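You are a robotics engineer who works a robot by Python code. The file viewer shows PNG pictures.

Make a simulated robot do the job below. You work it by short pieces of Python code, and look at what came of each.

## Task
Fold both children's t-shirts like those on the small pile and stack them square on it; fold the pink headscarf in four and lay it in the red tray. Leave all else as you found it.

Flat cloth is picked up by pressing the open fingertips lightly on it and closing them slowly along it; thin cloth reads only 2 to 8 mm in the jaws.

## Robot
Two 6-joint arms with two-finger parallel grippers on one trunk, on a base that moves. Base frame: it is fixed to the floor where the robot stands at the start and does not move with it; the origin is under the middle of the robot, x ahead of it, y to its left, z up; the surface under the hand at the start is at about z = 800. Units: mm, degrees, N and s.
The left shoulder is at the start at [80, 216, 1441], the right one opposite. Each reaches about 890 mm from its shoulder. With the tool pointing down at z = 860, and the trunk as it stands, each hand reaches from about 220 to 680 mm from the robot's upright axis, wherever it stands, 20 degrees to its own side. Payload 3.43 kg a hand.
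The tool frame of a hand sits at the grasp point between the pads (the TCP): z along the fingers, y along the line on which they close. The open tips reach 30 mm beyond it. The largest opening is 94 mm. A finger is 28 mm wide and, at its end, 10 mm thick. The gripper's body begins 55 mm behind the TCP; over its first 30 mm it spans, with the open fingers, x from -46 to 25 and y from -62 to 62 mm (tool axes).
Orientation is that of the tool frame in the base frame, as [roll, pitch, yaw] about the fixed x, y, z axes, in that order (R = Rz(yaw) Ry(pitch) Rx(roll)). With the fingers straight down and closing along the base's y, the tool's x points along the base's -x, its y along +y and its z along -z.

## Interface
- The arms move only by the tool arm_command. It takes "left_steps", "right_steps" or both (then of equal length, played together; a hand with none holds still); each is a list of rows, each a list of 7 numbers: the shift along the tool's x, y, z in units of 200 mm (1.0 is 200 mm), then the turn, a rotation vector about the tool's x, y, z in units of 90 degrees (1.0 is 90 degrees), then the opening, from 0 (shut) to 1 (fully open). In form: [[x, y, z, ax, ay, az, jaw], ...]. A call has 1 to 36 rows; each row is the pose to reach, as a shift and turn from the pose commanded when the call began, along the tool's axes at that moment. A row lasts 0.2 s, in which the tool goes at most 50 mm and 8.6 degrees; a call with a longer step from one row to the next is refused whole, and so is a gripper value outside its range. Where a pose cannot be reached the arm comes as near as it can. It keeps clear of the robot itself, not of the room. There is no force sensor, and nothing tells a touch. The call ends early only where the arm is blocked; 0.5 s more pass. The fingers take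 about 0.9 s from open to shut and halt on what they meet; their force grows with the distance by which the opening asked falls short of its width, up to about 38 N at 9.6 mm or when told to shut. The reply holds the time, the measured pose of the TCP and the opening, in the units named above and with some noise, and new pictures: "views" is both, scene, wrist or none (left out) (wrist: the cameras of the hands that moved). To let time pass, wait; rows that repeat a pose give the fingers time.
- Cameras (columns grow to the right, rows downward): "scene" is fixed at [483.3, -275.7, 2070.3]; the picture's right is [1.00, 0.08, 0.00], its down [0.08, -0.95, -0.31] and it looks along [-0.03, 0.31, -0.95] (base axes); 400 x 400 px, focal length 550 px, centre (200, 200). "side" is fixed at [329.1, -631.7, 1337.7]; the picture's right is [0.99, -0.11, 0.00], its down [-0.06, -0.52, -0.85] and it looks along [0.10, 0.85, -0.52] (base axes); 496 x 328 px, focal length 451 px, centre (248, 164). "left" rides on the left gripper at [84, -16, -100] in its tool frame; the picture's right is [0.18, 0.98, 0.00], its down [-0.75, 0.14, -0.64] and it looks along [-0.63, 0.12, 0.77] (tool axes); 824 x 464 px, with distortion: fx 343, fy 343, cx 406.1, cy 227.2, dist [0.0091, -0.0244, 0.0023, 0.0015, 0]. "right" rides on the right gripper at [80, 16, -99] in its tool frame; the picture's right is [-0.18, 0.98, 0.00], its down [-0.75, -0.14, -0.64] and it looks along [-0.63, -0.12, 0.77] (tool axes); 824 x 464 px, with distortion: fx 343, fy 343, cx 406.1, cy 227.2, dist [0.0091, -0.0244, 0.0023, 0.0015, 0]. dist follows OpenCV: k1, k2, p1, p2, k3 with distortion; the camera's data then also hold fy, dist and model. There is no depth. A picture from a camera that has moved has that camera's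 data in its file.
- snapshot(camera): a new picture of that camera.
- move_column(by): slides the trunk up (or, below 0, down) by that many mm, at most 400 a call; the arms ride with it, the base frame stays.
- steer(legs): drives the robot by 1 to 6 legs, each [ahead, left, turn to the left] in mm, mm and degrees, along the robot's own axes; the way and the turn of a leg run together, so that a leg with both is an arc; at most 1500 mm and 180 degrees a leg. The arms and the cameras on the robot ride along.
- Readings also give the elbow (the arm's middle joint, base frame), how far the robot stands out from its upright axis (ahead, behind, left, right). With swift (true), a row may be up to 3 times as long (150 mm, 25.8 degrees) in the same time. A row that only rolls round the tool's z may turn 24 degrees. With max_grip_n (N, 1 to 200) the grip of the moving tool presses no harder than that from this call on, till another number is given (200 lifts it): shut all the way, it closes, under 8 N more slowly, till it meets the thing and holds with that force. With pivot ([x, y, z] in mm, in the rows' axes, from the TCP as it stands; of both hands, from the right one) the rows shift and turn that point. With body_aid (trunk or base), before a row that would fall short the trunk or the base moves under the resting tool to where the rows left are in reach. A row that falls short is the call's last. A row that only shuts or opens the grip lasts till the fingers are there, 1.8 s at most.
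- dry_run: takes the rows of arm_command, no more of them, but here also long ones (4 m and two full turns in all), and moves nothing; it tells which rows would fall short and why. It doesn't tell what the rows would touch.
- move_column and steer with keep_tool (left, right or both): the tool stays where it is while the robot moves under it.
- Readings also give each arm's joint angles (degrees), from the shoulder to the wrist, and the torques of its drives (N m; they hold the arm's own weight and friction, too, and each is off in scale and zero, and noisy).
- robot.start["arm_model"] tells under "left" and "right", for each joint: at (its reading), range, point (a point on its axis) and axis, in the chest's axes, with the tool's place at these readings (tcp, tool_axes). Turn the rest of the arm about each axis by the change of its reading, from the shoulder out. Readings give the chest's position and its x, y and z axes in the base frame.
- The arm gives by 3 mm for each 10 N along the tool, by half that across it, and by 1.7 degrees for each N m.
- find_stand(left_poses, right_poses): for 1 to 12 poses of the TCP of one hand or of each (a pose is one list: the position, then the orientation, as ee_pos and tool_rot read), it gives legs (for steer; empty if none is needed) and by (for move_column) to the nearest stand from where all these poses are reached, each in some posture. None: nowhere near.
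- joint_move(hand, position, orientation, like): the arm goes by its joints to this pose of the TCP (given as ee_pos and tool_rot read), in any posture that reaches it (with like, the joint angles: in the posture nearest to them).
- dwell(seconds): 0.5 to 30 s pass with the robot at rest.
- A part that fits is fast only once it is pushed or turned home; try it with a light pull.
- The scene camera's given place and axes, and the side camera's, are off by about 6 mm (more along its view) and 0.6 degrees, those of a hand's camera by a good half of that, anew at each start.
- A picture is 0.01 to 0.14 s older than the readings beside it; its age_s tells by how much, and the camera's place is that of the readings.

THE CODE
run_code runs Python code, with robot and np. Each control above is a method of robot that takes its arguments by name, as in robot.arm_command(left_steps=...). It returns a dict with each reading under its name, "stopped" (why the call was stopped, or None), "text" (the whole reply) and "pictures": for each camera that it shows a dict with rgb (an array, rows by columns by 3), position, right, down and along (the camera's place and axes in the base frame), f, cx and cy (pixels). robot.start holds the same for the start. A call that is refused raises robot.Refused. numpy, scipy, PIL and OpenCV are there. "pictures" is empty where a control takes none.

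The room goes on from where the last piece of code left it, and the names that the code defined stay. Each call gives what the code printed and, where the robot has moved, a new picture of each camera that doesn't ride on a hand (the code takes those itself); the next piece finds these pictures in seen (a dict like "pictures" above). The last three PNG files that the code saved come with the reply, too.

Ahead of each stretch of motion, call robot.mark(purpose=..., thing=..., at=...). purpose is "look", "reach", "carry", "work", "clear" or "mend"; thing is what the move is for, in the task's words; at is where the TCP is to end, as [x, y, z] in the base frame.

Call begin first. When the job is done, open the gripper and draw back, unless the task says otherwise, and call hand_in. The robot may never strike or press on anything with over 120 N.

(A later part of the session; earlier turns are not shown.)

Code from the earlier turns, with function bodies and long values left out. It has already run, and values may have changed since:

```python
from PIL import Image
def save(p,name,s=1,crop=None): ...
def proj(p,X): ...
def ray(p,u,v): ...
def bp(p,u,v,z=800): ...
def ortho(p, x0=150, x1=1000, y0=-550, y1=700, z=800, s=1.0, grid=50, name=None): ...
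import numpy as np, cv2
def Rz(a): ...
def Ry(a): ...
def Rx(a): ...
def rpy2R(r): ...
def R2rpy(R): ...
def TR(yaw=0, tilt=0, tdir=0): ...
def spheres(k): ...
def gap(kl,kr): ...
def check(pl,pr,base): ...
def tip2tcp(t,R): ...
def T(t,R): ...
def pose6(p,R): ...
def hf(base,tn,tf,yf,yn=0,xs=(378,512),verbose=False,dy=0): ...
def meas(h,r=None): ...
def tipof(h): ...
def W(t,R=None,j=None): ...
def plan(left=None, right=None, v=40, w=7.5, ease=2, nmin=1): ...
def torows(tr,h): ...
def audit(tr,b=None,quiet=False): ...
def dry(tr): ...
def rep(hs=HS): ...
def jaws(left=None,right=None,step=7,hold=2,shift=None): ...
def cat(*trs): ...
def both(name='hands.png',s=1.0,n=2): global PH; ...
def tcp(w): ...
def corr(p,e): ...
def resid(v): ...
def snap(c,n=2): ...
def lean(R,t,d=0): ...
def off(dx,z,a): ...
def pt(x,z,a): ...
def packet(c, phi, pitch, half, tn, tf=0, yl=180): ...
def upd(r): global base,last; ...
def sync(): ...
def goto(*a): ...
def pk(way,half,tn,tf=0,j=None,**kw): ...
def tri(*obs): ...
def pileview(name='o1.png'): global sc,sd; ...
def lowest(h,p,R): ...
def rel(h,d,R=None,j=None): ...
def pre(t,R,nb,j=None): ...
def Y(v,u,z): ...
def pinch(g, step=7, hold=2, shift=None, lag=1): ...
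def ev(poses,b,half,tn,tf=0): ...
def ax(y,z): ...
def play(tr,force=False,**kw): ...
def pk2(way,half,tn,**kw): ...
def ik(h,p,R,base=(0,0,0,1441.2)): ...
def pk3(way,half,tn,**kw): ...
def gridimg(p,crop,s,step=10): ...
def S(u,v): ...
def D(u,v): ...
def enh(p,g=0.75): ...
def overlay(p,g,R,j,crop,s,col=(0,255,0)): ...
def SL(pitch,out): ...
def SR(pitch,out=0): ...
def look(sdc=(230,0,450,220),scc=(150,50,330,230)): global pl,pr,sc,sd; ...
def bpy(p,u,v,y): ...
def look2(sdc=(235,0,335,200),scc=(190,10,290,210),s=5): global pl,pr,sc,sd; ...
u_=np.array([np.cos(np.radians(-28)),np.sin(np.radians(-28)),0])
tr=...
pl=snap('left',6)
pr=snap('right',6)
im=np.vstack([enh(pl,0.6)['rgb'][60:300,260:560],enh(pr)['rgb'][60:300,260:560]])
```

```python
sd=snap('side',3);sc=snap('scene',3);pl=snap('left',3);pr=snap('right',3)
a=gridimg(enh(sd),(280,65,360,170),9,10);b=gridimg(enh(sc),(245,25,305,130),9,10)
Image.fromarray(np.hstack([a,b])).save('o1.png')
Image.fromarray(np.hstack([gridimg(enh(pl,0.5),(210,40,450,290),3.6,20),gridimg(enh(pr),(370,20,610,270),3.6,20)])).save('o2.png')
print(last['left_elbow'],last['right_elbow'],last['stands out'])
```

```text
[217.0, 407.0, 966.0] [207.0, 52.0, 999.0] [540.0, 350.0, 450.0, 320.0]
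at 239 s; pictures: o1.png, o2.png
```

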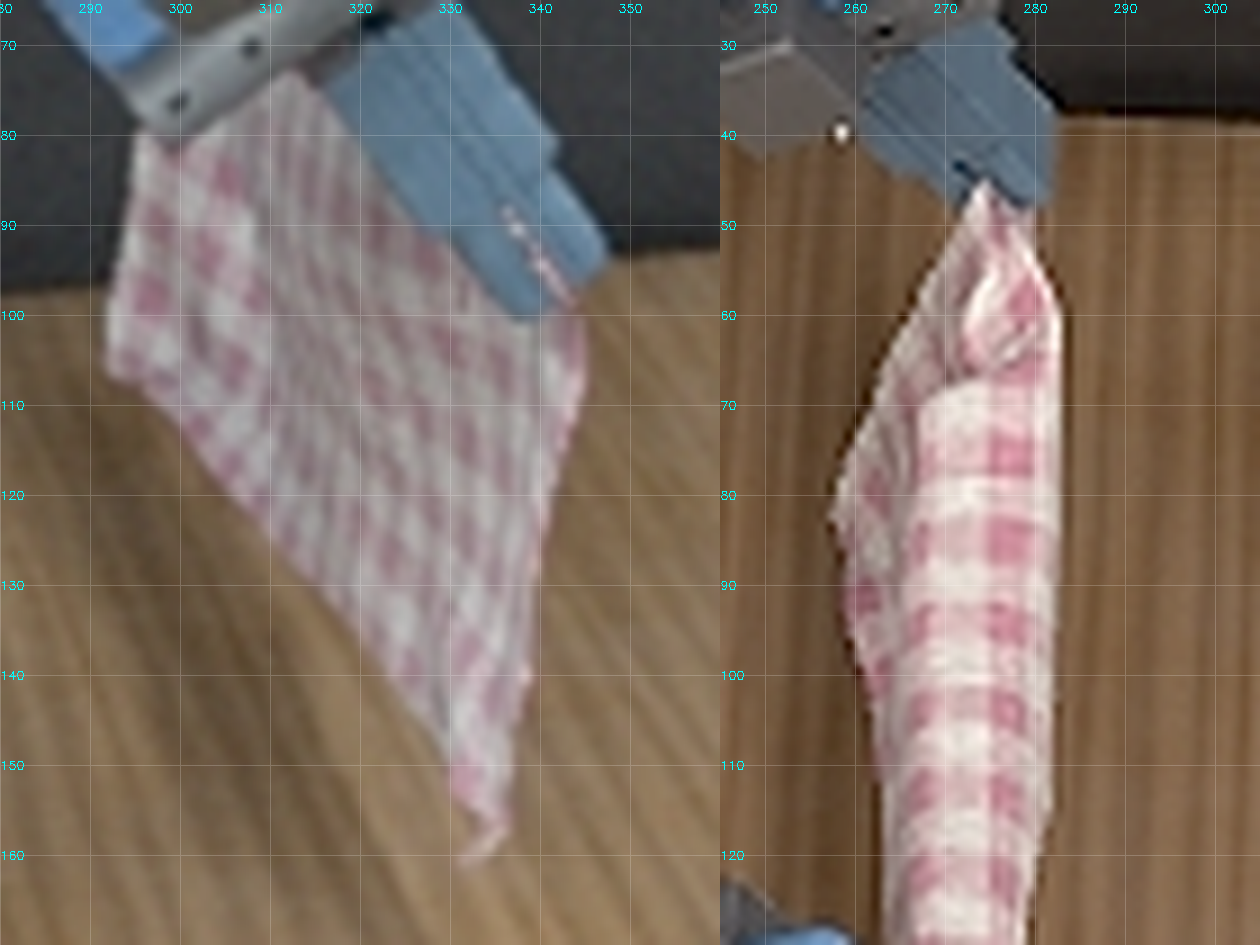

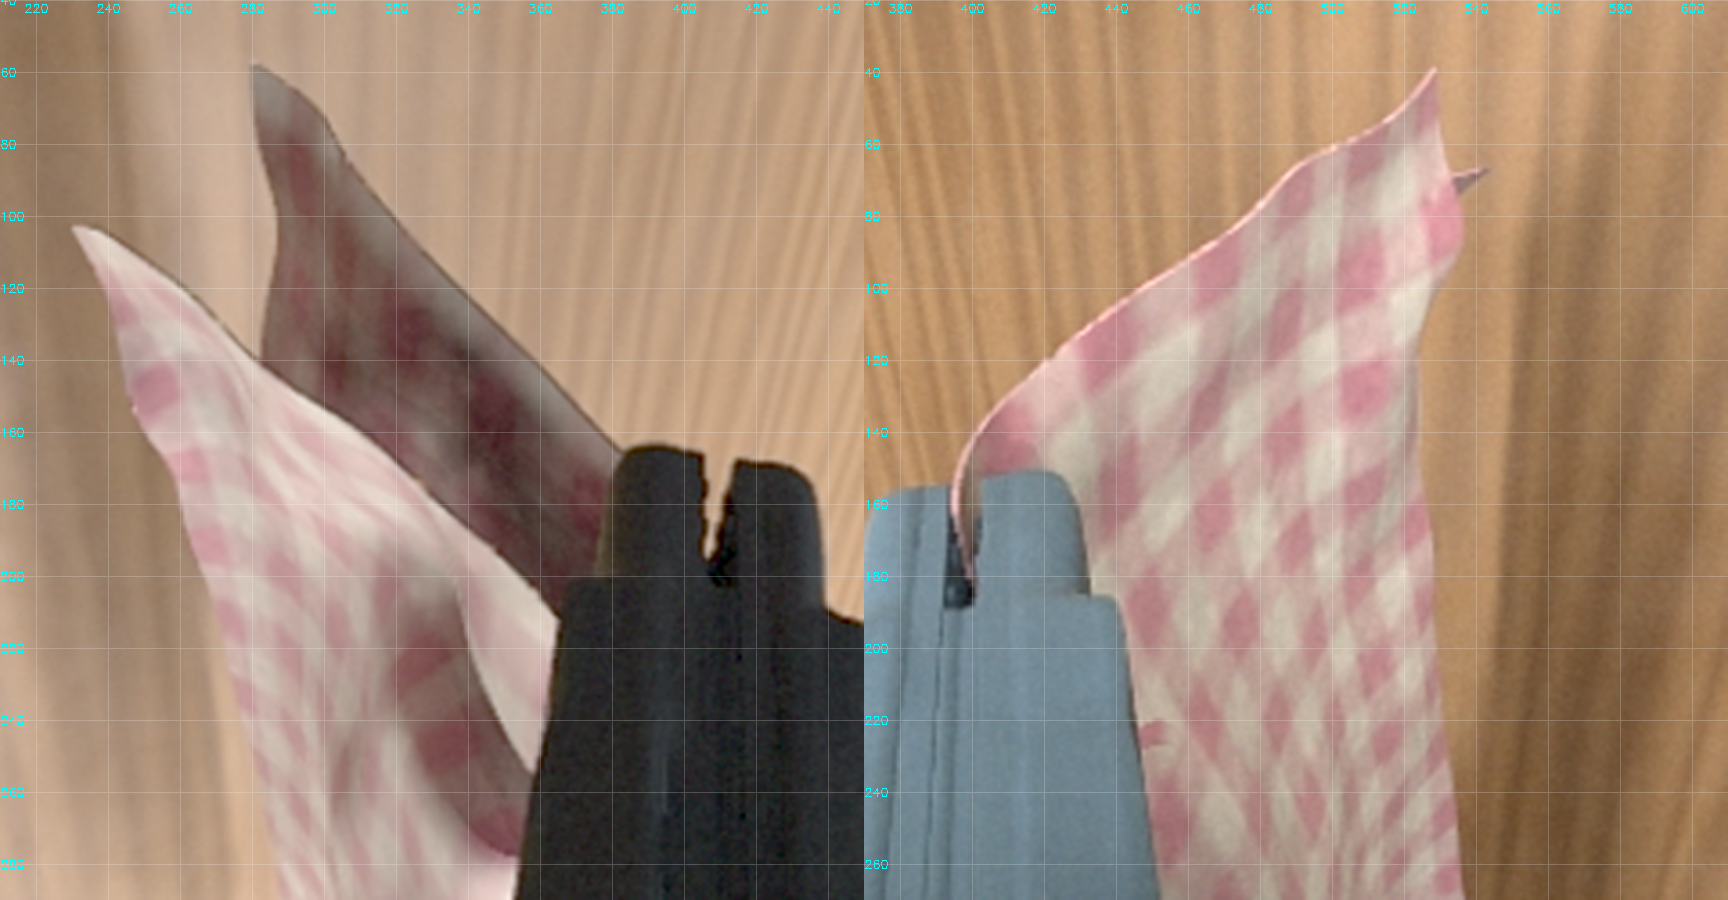

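```python
print(tri((pl,230,103),(sd,292,106),(sc,257,82)),tri((pr,528,39),(sd,335,157)),tri((pr,543,67),(sd,331,162)))
def pair(c,psi,half,tl,tr_,pitch=0):
    # psi: direction from the right hand to the left; tl,tr_: each hand's wrist leans outward by that much
    Q=Rz(psi-90);c=np.array(c,float)
    return (c+Q@[0,half,0],Q@SL(pitch,-tl)),(c-Q@[0,half,0],Q@SR(pitch,-tr_))
for zc in (1330,1400):
 for c in ([580,297],[520,250],[480,150],[470,80]):
  for psi in (0,20,35,145,160,180):
    best=None
    for tl in (-10,0,8,16):
      for t2 in (-10,0,8,16):
        l,r_=pair([*c,803],psi,56,tl,t2); m=np.array(check(T(*l),T(*r_),(59.6,224,-18.2,zc)))
        s_=min(m[0],m[1],m[2]-5)-0.05*(abs(tl)+abs(t2))
        if best is None or s_>best[0]: best=(round(s_),tl,t2,np.round(m))
    print(zc,c,psi,best)
```

```text
(array([564.7, 435.3, 845.3]), [4.4, 0.5, 0.5]) (array([592.5, 128.9, 867.3]), [3.7, 1.1]) (array([593.1, 153.8, 840.2]), [2.4, 0.8])
1330 [580, 297] 0 (-38, 16, 16, array([  1.,   3., -32.]))
1330 [580, 297] 20 (2, 8, 16, array([5., 8., 9.]))
1330 [580, 297] 35 (9, -10, 16, array([15., 11., 15.]))
1330 [580, 297] 145 (2, 8, -10, array([13.,  3., 10.]))
1330 [580, 297] 160 (0, 16, -10, array([23.,  2., 24.]))
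1330 [580, 297] 180 (-15, 16, -10, array([22.,  0., -9.]))
1330 [520, 250] 0 (-21, 8, 16, array([  2.,   3., -14.]))
1330 [520, 250] 20 (6, 0, 16, array([ 7.,  8., 16.]))
1330 [520, 250] 35 (11, -10, 16, array([12., 13., 24.]))
1330 [520, 250] 145 (17, 16, 8, array([22., 18., 55.]))
1330 [520, 250] 160 (15, 16, 0, array([22., 16., 40.]))
1330 [520, 250] 180 (3, 16, 8, array([21.,  5.,  9.]))
1330 [480, 150] 0 (7, 0, 16, array([ 8., 13., 13.]))
1330 [480, 150] 20 (11, -10, 16, array([12., 20., 24.]))
1330 [480, 150] 35 (9, -10, 16, array([10., 22., 24.]))
1330 [480, 150] 145 (15, 16, -10, array([24., 16., 24.]))
1330 [480, 150] 160 (12, 16, 0, array([21., 13., 19.]))
1330 [480, 150] 180 (-22, 16, 16, array([ 16.,   7., -16.]))
1330 [470, 80] 0 (11, -10, 16, array([16., 22., 17.]))
1330 [470, 80] 20 (12, -10, 16, array([13., 23., 24.]))
1330 [470, 80] 35 (9, -10, 16, array([10., 21., 24.]))
1330 [470, 80] 145 (10, 8, 0, array([13., 10., 15.]))
1330 [470, 80] 160 (1, 16, 16, array([16.,  3., 13.]))
1330 [470, 80] 180 (-46, 16, 16, array([ 12.,   2., -39.]))
1400 [580, 297] 0 (-37, 16, 16, array([  4.,   3., -30.]))
1400 [580, 297] 20 (7, 16, 8, array([14.,  8., 13.]))
1400 [580, 297] 35 (11, 0, 8, array([21., 11., 21.]))
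1400 [580, 297] 145 (-15, 16, -10, array([ 34., -14.,  24.]))
1400 [580, 297] 160 (-16, 8, -10, array([ 26., -15.,   3.]))
1400 [580, 297] 180 (-18, 16, -10, array([ 35., -17.,   5.]))
1400 [520, 250] 0 (-11, 16, 16, array([10.,  3., -4.]))
1400 [520, 250] 20 (9, 16, 0, array([11., 10., 18.]))
1400 [520, 250] 35 (12, 0, 16, array([19., 13., 40.]))
1400 [520, 250] 145 (11, 16, -10, array([34., 13., 24.]))
1400 [520, 250] 160 (11, 16, -10, array([34., 13., 23.]))
1400 [520, 250] 180 (0, 16, 0, array([33.,  1., 11.]))
1400 [480, 150] 0 (13, 8, 8, array([16., 15., 18.]))
1400 [480, 150] 20 (19, 0, 8, array([20., 20., 26.]))
1400 [480, 150] 35 (19, 0, 8, array([19., 24., 26.]))
1400 [480, 150] 145 (23, 16, 0, array([31., 24., 40.]))
1400 [480, 150] 160 (21, 16, 8, array([25., 22., 35.]))
1400 [480, 150] 180 (-4, 16, 16, array([19.,  4.,  2.]))
1400 [470, 80] 0 (22, 0, 16, array([23., 24., 40.]))
1400 [470, 80] 20 (21, 0, 8, array([22., 26., 26.]))
1400 [470, 80] 35 (21, 0, 8, array([21., 25., 26.]))
1400 [470, 80] 145 (20, 16, 0, array([21., 22., 35.]))
1400 [470, 80] 160 (12, 16, 16, array([16., 17., 19.]))
1400 [470, 80] 180 (-40, 16, 16, array([ 12.,   1., -33.]))
at 239 s; pictures: none, as the robot has not moved
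```

```python
def pairway(way,psi,half,tl=0,t2=0,j=None,**kw):
    L=[];R=[]
    for w_ in way:
        c,pi=w_[:2]; ps=w_[2] if len(w_)>2 else psi
        l,r_=pair(c,ps,half,tl,t2,pi); L.append(W(l[0],l[1],j));R.append(W(r_[0],r_[1],j))
    return plan(left=L,right=R,**kw)
for C_,psi in (([550,265],68),([560,275],66),([535,255],66)):
    n_=Rz(psi-90)@[1,0,0];Cc=np.array([*C_,0.])
    way=[(Cc+s*n_+[0,0,z],p_) for s,z,p_ in((98,985,38),(75,948,38),(15,893,38),(-42,842,40),(-72,818,42))]
    tr=pairway(way,psi,154,v=24);audit(tr);dry(tr)
    for tl,t2 in((16,0),(8,0),(8,8),(12,-5)):
        l,r_=pair([*C_,803],psi+90,58,tl,t2);print('   2nd',tl,t2,np.round(check(T(*l),T(*r_),base)))
    print(np.round(ik('left',*tr['left'][-1][:2],base)['E']),np.round(ik('right',*tr['right'][-1][:2],base)['E']))
```

```text
rows 18 margins L,R,gap [  6.  -4. 127.] at [ 0 17 17]
left hand would fall short: row 15, 16, 17, 18 (row 15: the arm would meet the robot's body; short by 9.0 mm and 0.0 degrees; no clear posture reaches the last pose from here; it does with the base 0.0 mm ahead and 100.0 to the left; it does with the tool turned by [11.0, 28.0, 0.0] degrees about the base axes; with body_aid the robot looks for a place from which the rows are in reach)
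right hand would fall short: row 17, 18 (row 17: the arm would meet the robot's body; short by 15.0 mm and 1.0 degrees; no clear posture reaches the last pose from here; it does with the base 0.0 mm ahead and 100.0 to the left; it does with the tool turned by [6.0, 14.0, 0.0] degrees about the base axes; with body_aid the robot looks for a place from which the rows are in reach)
   2nd 16 0 [24.  9. 44.]
   2nd 8 0 [14.  9. 27.]
   2nd 8 8 [14. -2. 44.]
   2nd 12 -5 [19. 14. 27.]
[105. 358. 982.] [ 55. -19. 967.]
rows 18 margins L,R,gap [  6.  -6. 114.] at [ 0 17 17]
left hand would fall short: row 16, 17, 18 (row 16: the arm would meet the robot's body; short by 13.0 mm and 1.0 degrees; the last pose is in reach with the trunk moved by -150.0 mm; with body_aid the robot looks for a place from which the rows are in reach)
right hand would fall short: row 16, 17, 18 (row 16: the arm would meet the robot's body; short by 9.0 mm and 0.0 degrees; no clear posture reaches the last pose from here; it does with the base 0.0 mm ahead and 100.0 to the left; it does with the tool turned by [6.0, 14.0, 0.0] degrees about the base axes; with body_aid the robot looks for a place from which the rows are in reach)
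   2nd 16 0 [24.  3. 44.]
   2nd 8 0 [14.  3. 30.]
   2nd 8 8 [14. -7. 44.]
   2nd 12 -5 [19.  9. 29.]
[127. 366. 976.] [ 69.  -5. 966.]
rows 18 margins L,R,gap [  6.  -7. 121.] at [ 0 17 17]
left hand would fall short: row 15, 16, 17, 18 (row 15: the arm would meet the robot's body; short by 15.0 mm and 1.0 degrees; no clear posture reaches the last pose from here; it does with the base 0.0 mm ahead and 100.0 to the left; it does with the tool turned by [12.0, 27.0, 0.0] degrees about the base axes; with body_aid the robot looks for a place from which the rows are in reach)
right hand would fall short: row 16, 17, 18 (row 16: the arm would meet the robot's body; short by 10.0 mm and 0.0 degrees; no clear posture reaches the last pose from here; it does with the base 0.0 mm ahead and 100.0 to the left; it does with the tool turned by [6.0, 14.0, 0.0] degrees about the base axes; with body_aid the robot looks for a place from which the rows are in reach)
   2nd 16 0 [23. 16. 44.]
   2nd 8 0 [14. 16. 30.]
   2nd 8 8 [14.  7. 44.]
   2nd 12 -5 [19. 15. 29.]
[ 97. 356. 985.] [ 48. -28. 967.]
at 239 s; pictures: scene, side
```

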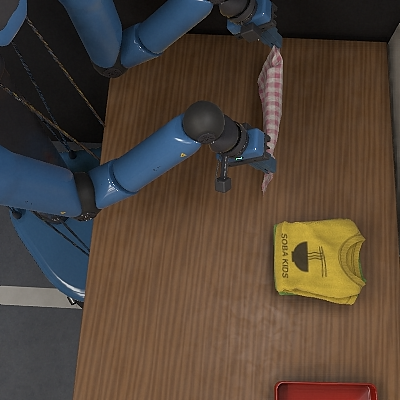

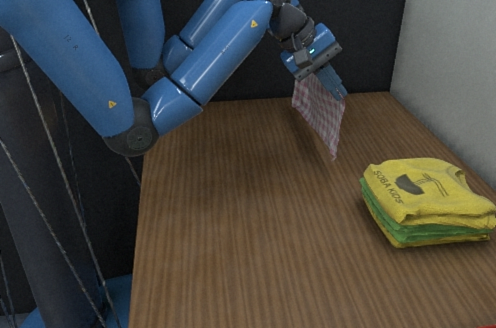

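```python
C_,psi=[558,268],68
n_=Rz(psi-90)@[1,0,0];Cc=np.array([*C_,0.])
way=[(Cc+s*n_+[0,0,z],p_) for s,z,p_ in((100,982,36),(80,948,32),(25,896,26),(-28,843,20),(-54,814,18))]
tr=pairway(way,psi,154,v=24);audit(tr);dry(tr)
print([round(float(np.linalg.norm((a[0]+18*a[1][:,2])-(b[0]+18*b[1][:,2])))) for a,b in zip(tr['left'],tr['right'])])
```

```text
rows 17 margins L,R,gap [  6.  11. 181.] at [ 0 16 16]
every row is in reach
[299, 298, 298, 299, 301, 305, 308, 308, 308, 308, 308, 308, 308, 308, 308, 308, 308]
at 239 s; pictures: scene, side
```

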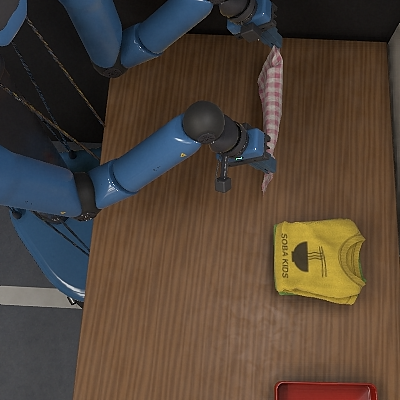

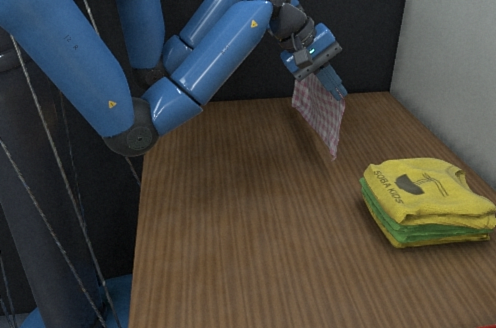

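```python
C_,psi=[556,280],68
n_=Rz(psi-90)@[1,0,0];Cc=np.array([*C_,0.])
way=[(Cc+s*n_+[0,0,z],p_) for s,z,p_ in((108,980,36),(96,953,33),(62,933,30),(18,890,25),(-28,843,20),(-54,814,18))]
tr=pairway(way,psi,154,v=22);audit(tr)
robot.mark(purpose='work',thing='pink headscarf',at=[497,304,843])
play(tr)
look2((220,80,380,220),(170,60,330,230),6)
b=ortho(sc,400,740,80,490,z=804,s=2.4,grid=20,name='o3.png')
```

```text
rows 19 margins L,R,gap [  6.   9. 175.] at [ 0 18 18]
left tip [562.8 443.4 813.9] err [-0.8  0.3 -0.1] rot 0.2 open 1.8 tq [-0.39, 7.0, -0.57, 7.0, 0.09, 0.26, -0.05]
right tip [447.1 157.7 814.6] err [-1.1  0.3  0.6] rot 0.1 open 2.1 tq [0.84, 6.77, 0.2, 5.08, -0.14, 0.14, -0.09]
t 243.7 base (59.1, 224.1, -18.2, 1330.2)
at 244 s; pictures: scene, side, o1.png, o2.png, o3.png
```

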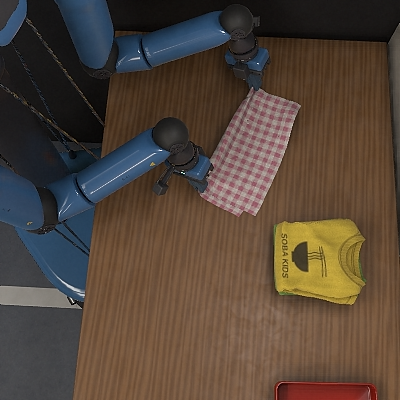

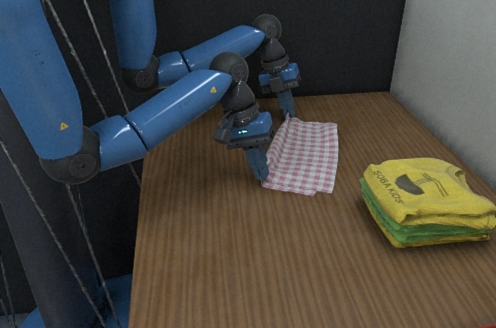

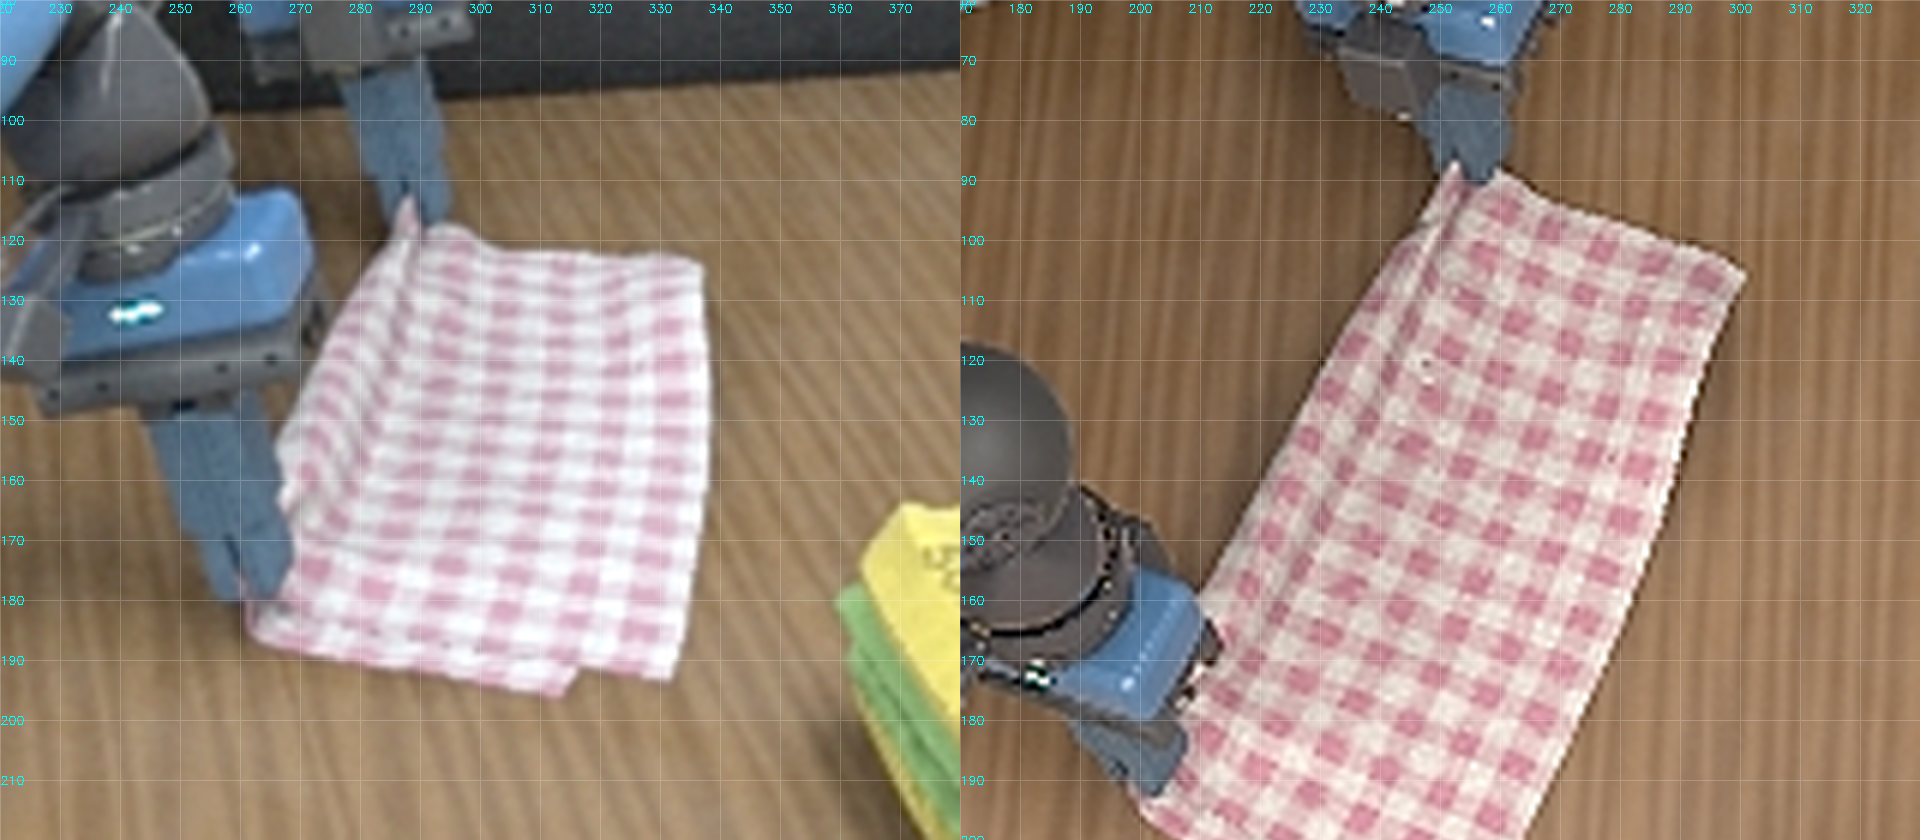

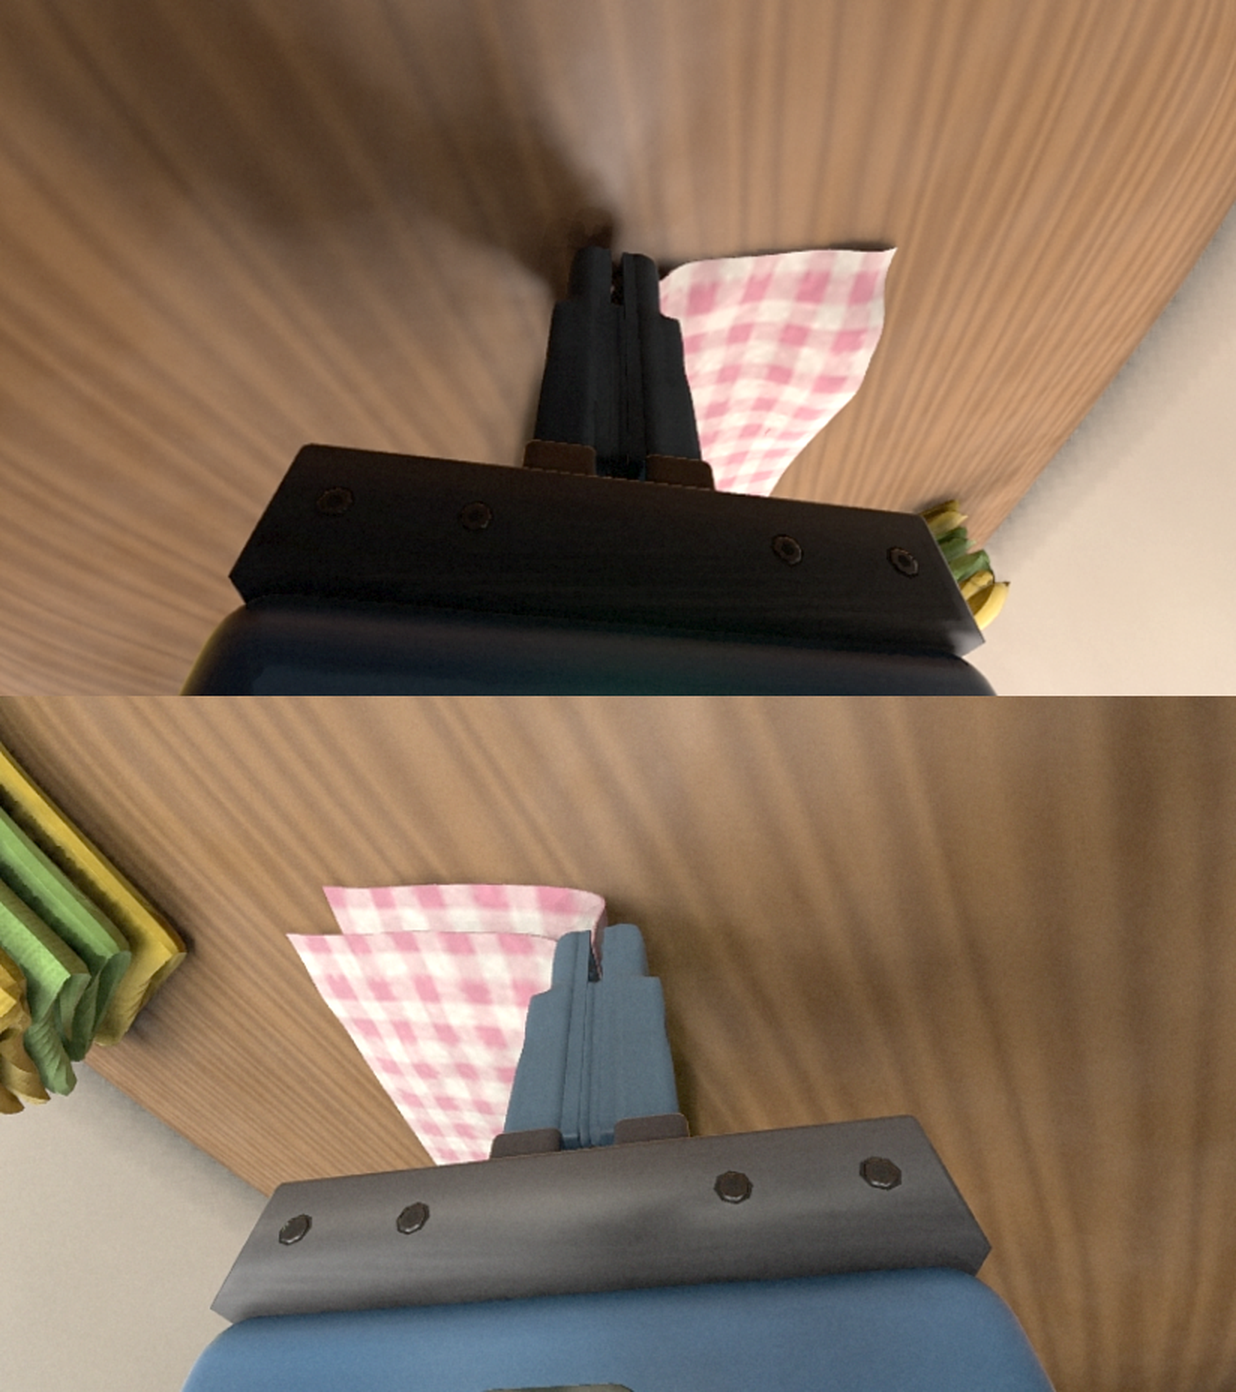

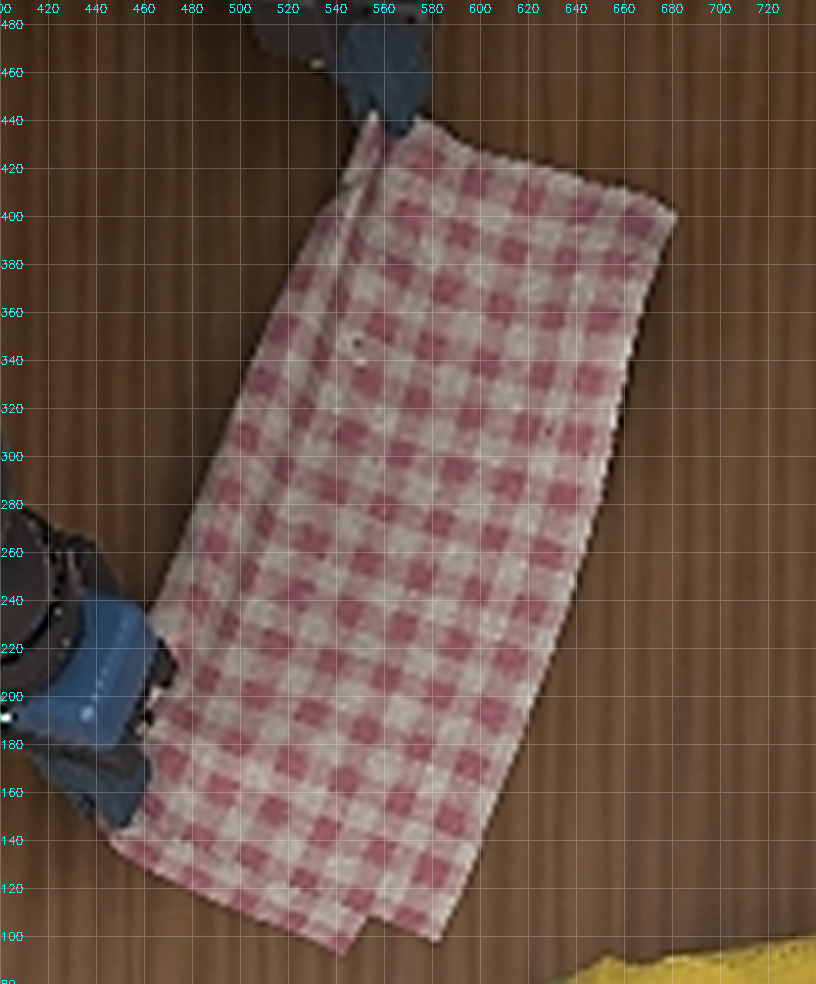

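```python
pl=snap('left',12);pr=snap('right',8);sd=snap('side',12)
Image.fromarray(gridimg(enh(pl,0.9),(420,140,620,340),6,20)).save('o1.png')
Image.fromarray(gridimg(enh(sd),(255,105,350,205),11,10)).save('o2.png')
b=ortho(enh(pr),420,640,70,290,z=803,s=5,grid=20,name='o3.png')
print(tri((pl,597,165),(sd,337,123),(sc,301,105.5)))
```

```text
(array([681.1, 404.5, 801.6]), [1.9, 0.7, 0.8])
at 244 s; pictures: o1.png, o2.png, o3.png
```

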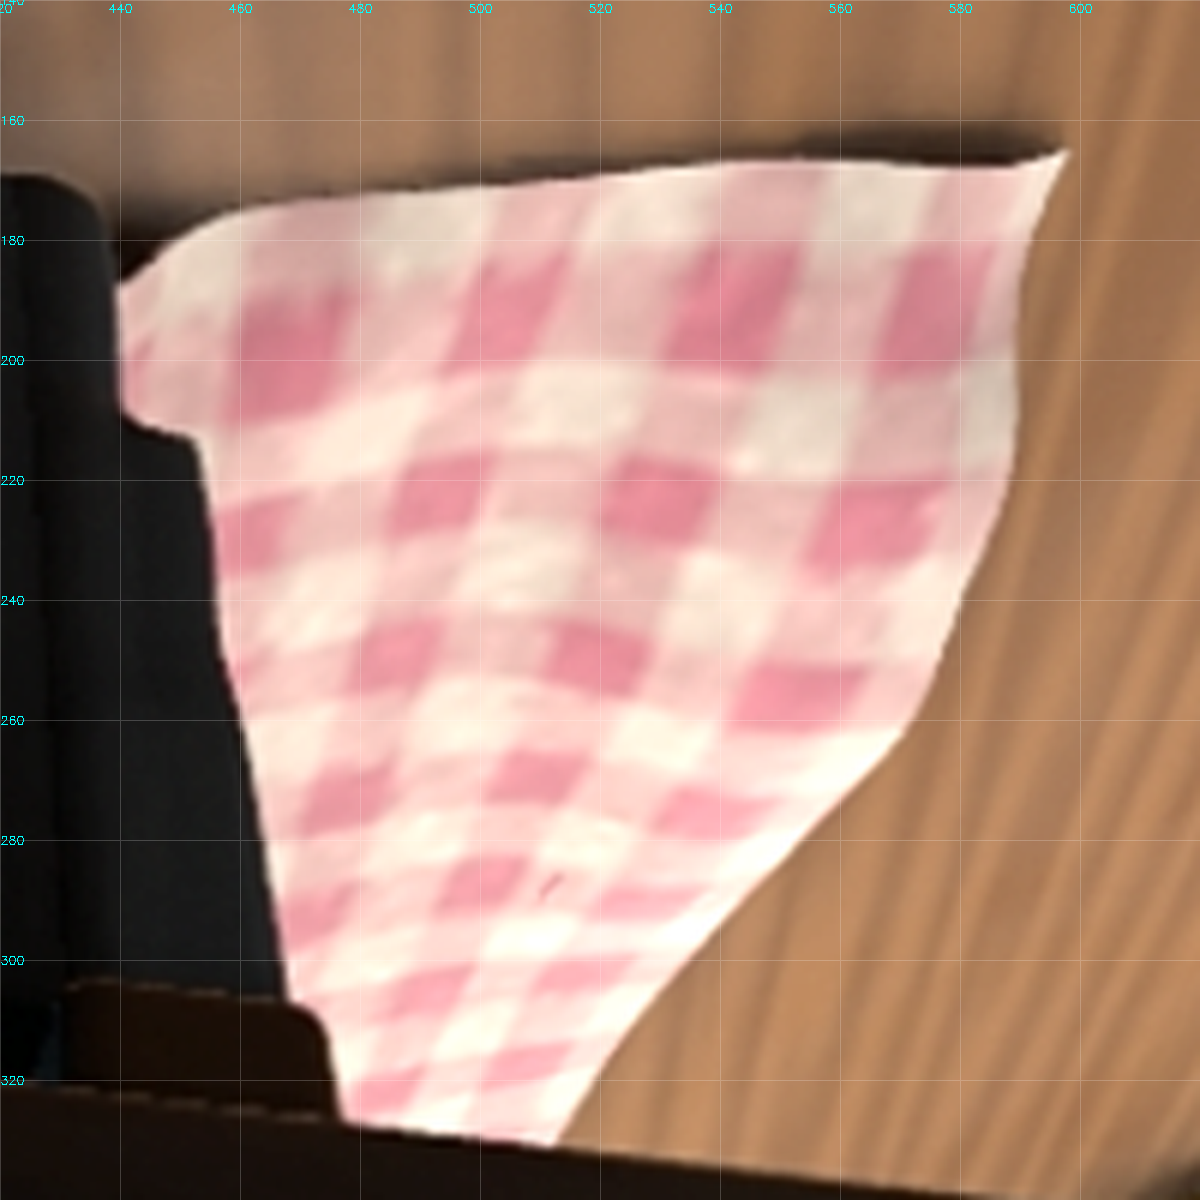

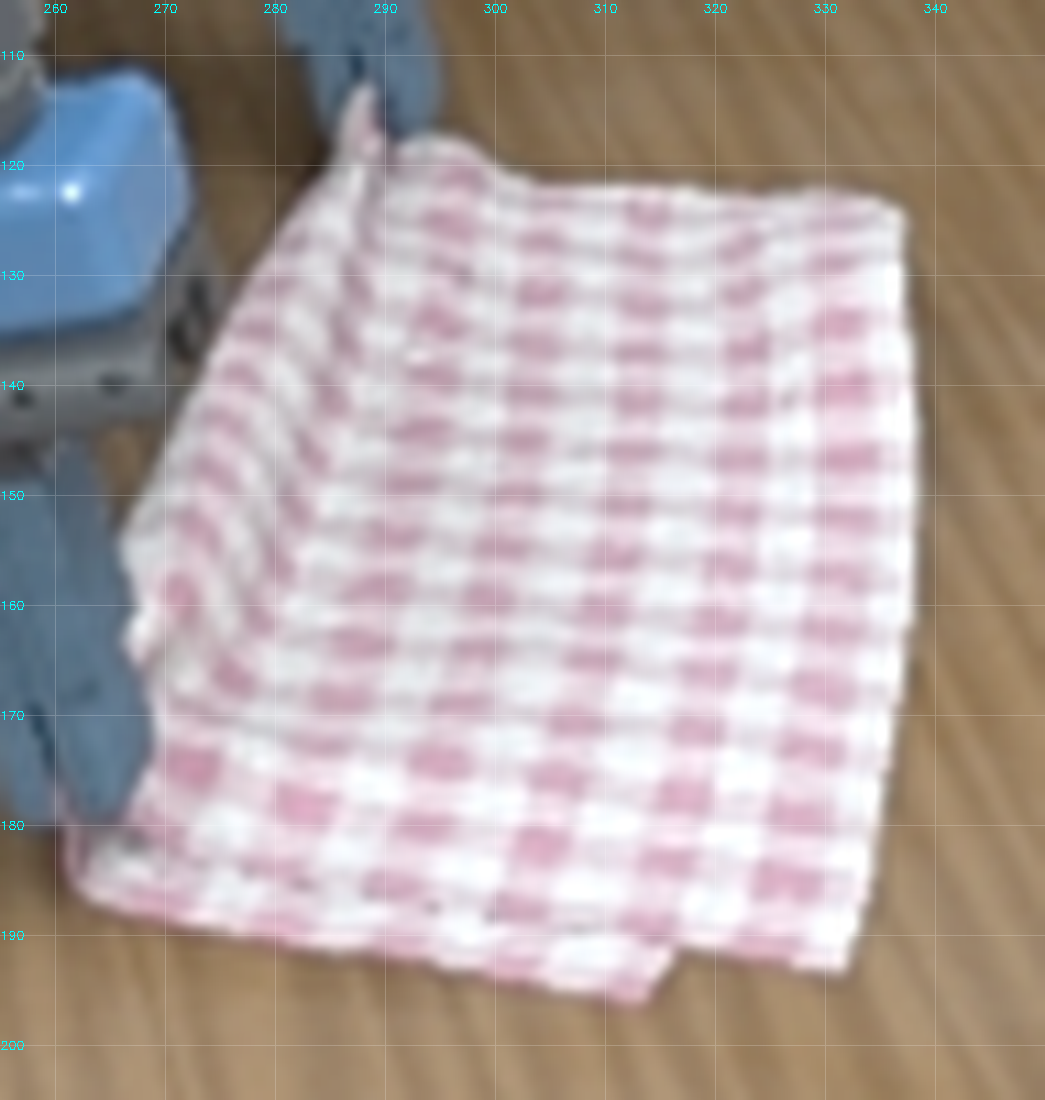

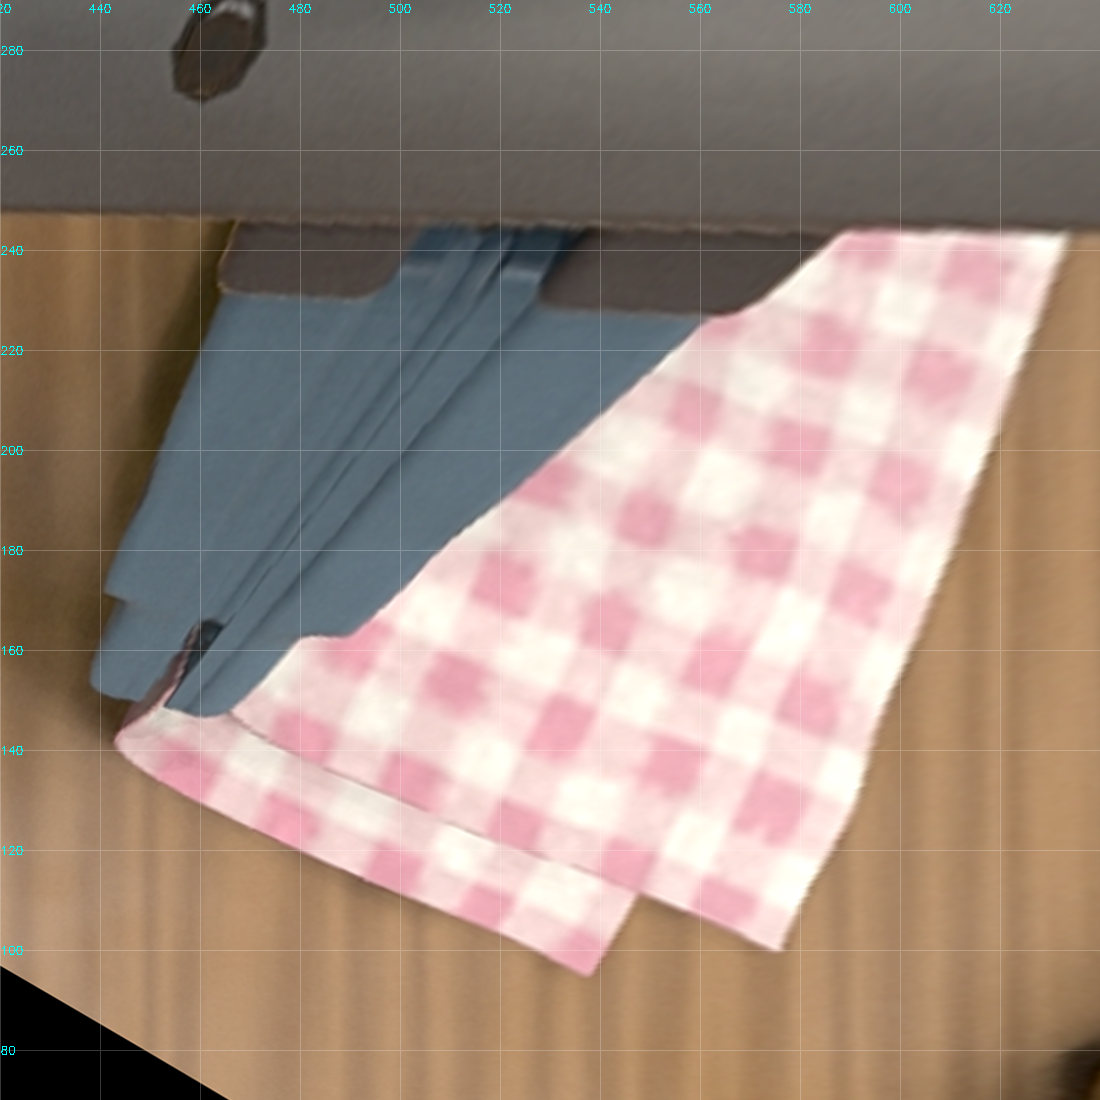

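```python
t_=Rz(psi-90)@[0,1,0];Q_=Rz(psi-90)
robot.mark(purpose='mend',thing='pink headscarf',at=[420,166,832])
p0=tipof('right')
tr=plan(right=[W(p0+[0,0,3],Q_@SR(16),30)],nmin=3);play(tr)
tr=plan(right=[W(p0-18*n_+[0,0,3],Q_@SR(6),44),W(p0-30*n_+[0,0,4],Q_@SR(0),44)],v=12);audit(tr);play(tr)
pr=snap('right',8);sd=snap('side',6)
save(enh(pr)['rgb'],'o1.png',3,(180,40,620,330))
b=ortho(enh(pr),360,600,70,290,z=805,s=4.5,grid=20,name='o3.png')
Image.fromarray(gridimg(enh(sd),(230,105,350,205),8,10)).save('o2.png')
```

```text
right tip [447.9 157.4 816.4] err [-0.4  0.1 -0.6] rot 0.2 open 30.6 tq [0.12, 7.31, 0.02, 5.5, -0.22, 0.19, -0.12]
t 244.7 base (59.5, 224.1, -18.2, 1330.2)
rows 5 margins L,R,gap [ 21.   4. 177.] at [0 4 0]
right tip [419.7 168.5 818. ] err [-0.7 -0.1  0. ] rot 0.2 open 44.4 tq [0.34, 8.22, -0.14, 5.42, 0.0, -0.1, -0.12]
t 246.2 base (59.5, 224.0, -18.2, 1330.2)
at 246 s; pictures: scene, side, o1.png, o3.png, o2.png
```

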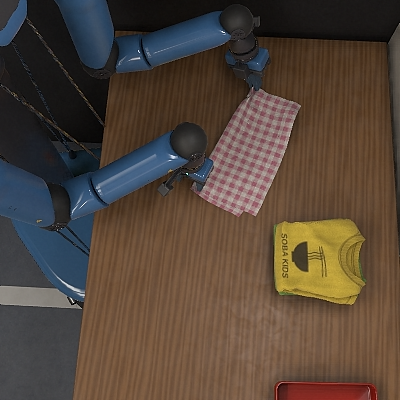

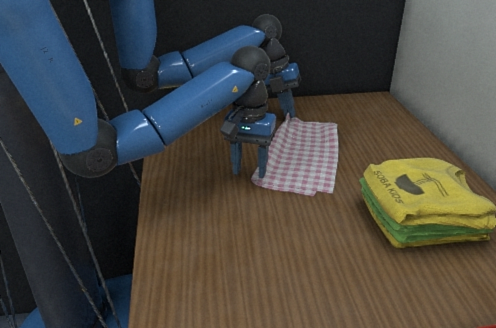

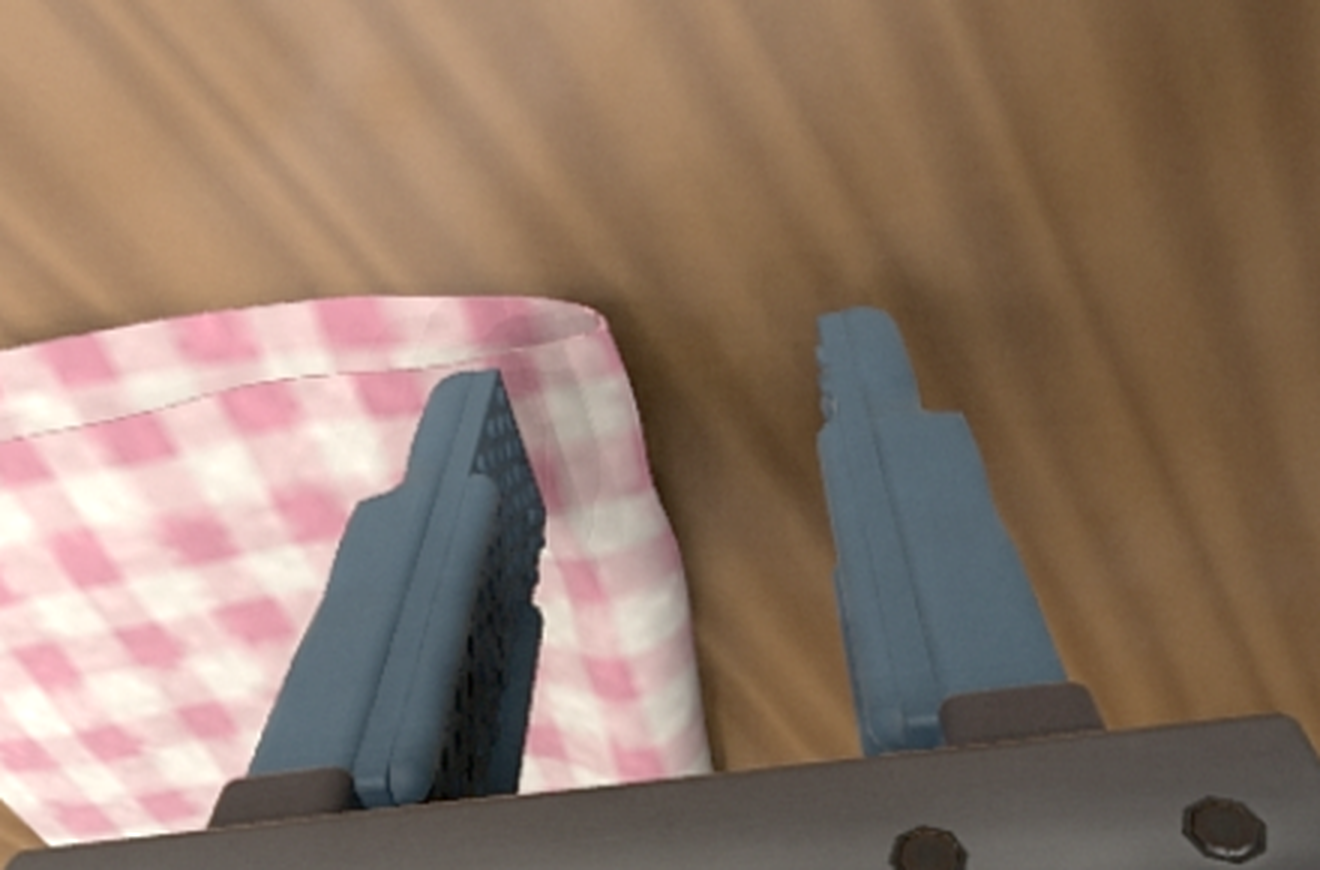

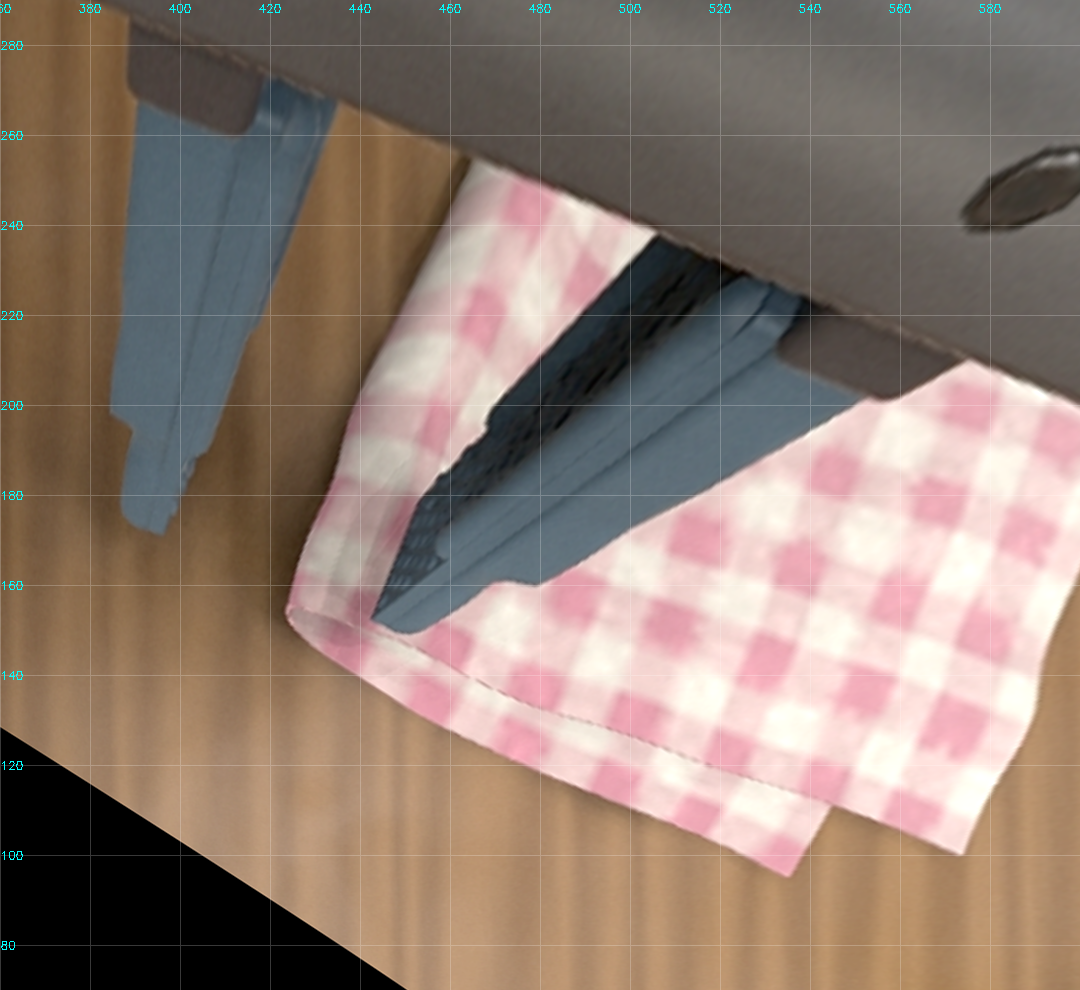

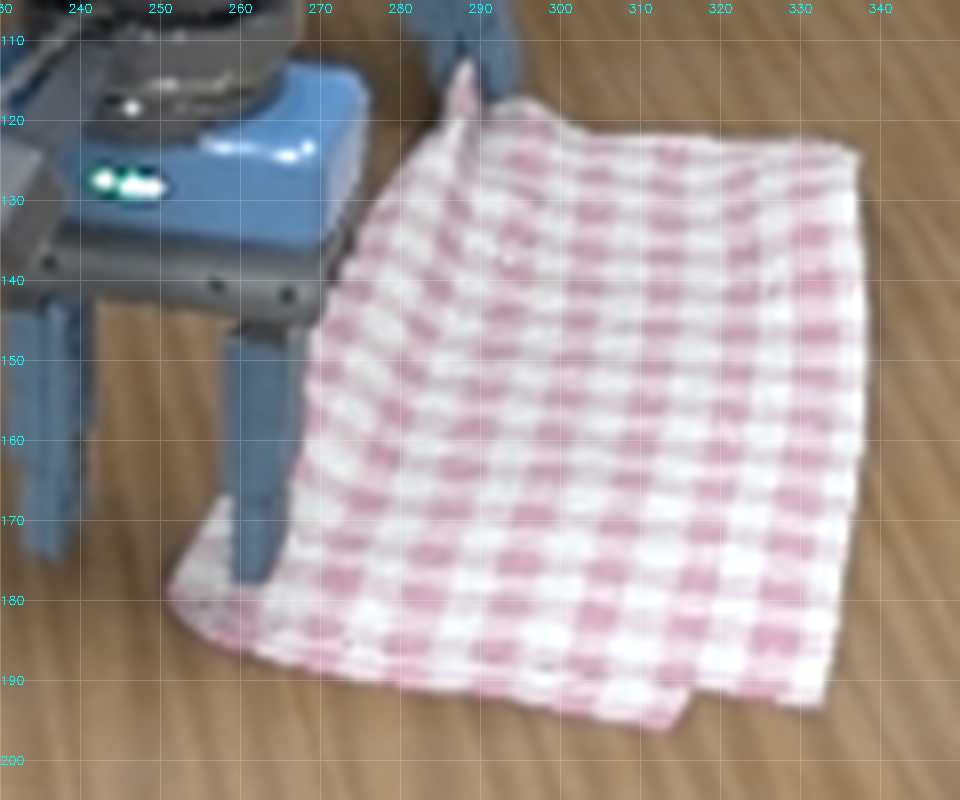

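```python
g=np.array([436,163.5,801.8]);Rr=Q_@SR(0)
tr=plan(right=[W(g+7*t_+[0,0,14],Rr),W(g+5*t_+[0,0,6],Rr),W(g,Rr)],v=8);play(tr)
tr=pinch(['right'],step=7,hold=2,shift={'right':-2*n_*-1});play(tr)
pr=snap('right',6);save(enh(pr)['rgb'],'o3.png',3,(180,40,620,330))
print(np.linalg.norm(tipof('left')-tipof('right')))
```

```text
right tip [435.9 163.8 802.1] err [-0.1  0.4  0.3] rot 0.2 open 44.4 tq [0.11, 7.2, 0.21, 5.43, -0.13, -0.08, -0.09]
t 248.0 base (59.5, 224.1, -18.2, 1330.2)
right tip [437.1 162.9 802.3] err [-0.8  0.   0.5] rot 0.3 open 11.4 tq [-0.11, 7.72, -0.16, 5.71, -0.11, 0.03, -0.11]
t 251.3 base (59.4, 224.0, -18.2, 1330.2)
307.43174297351084
at 251 s; pictures: scene, side, o3.png
```

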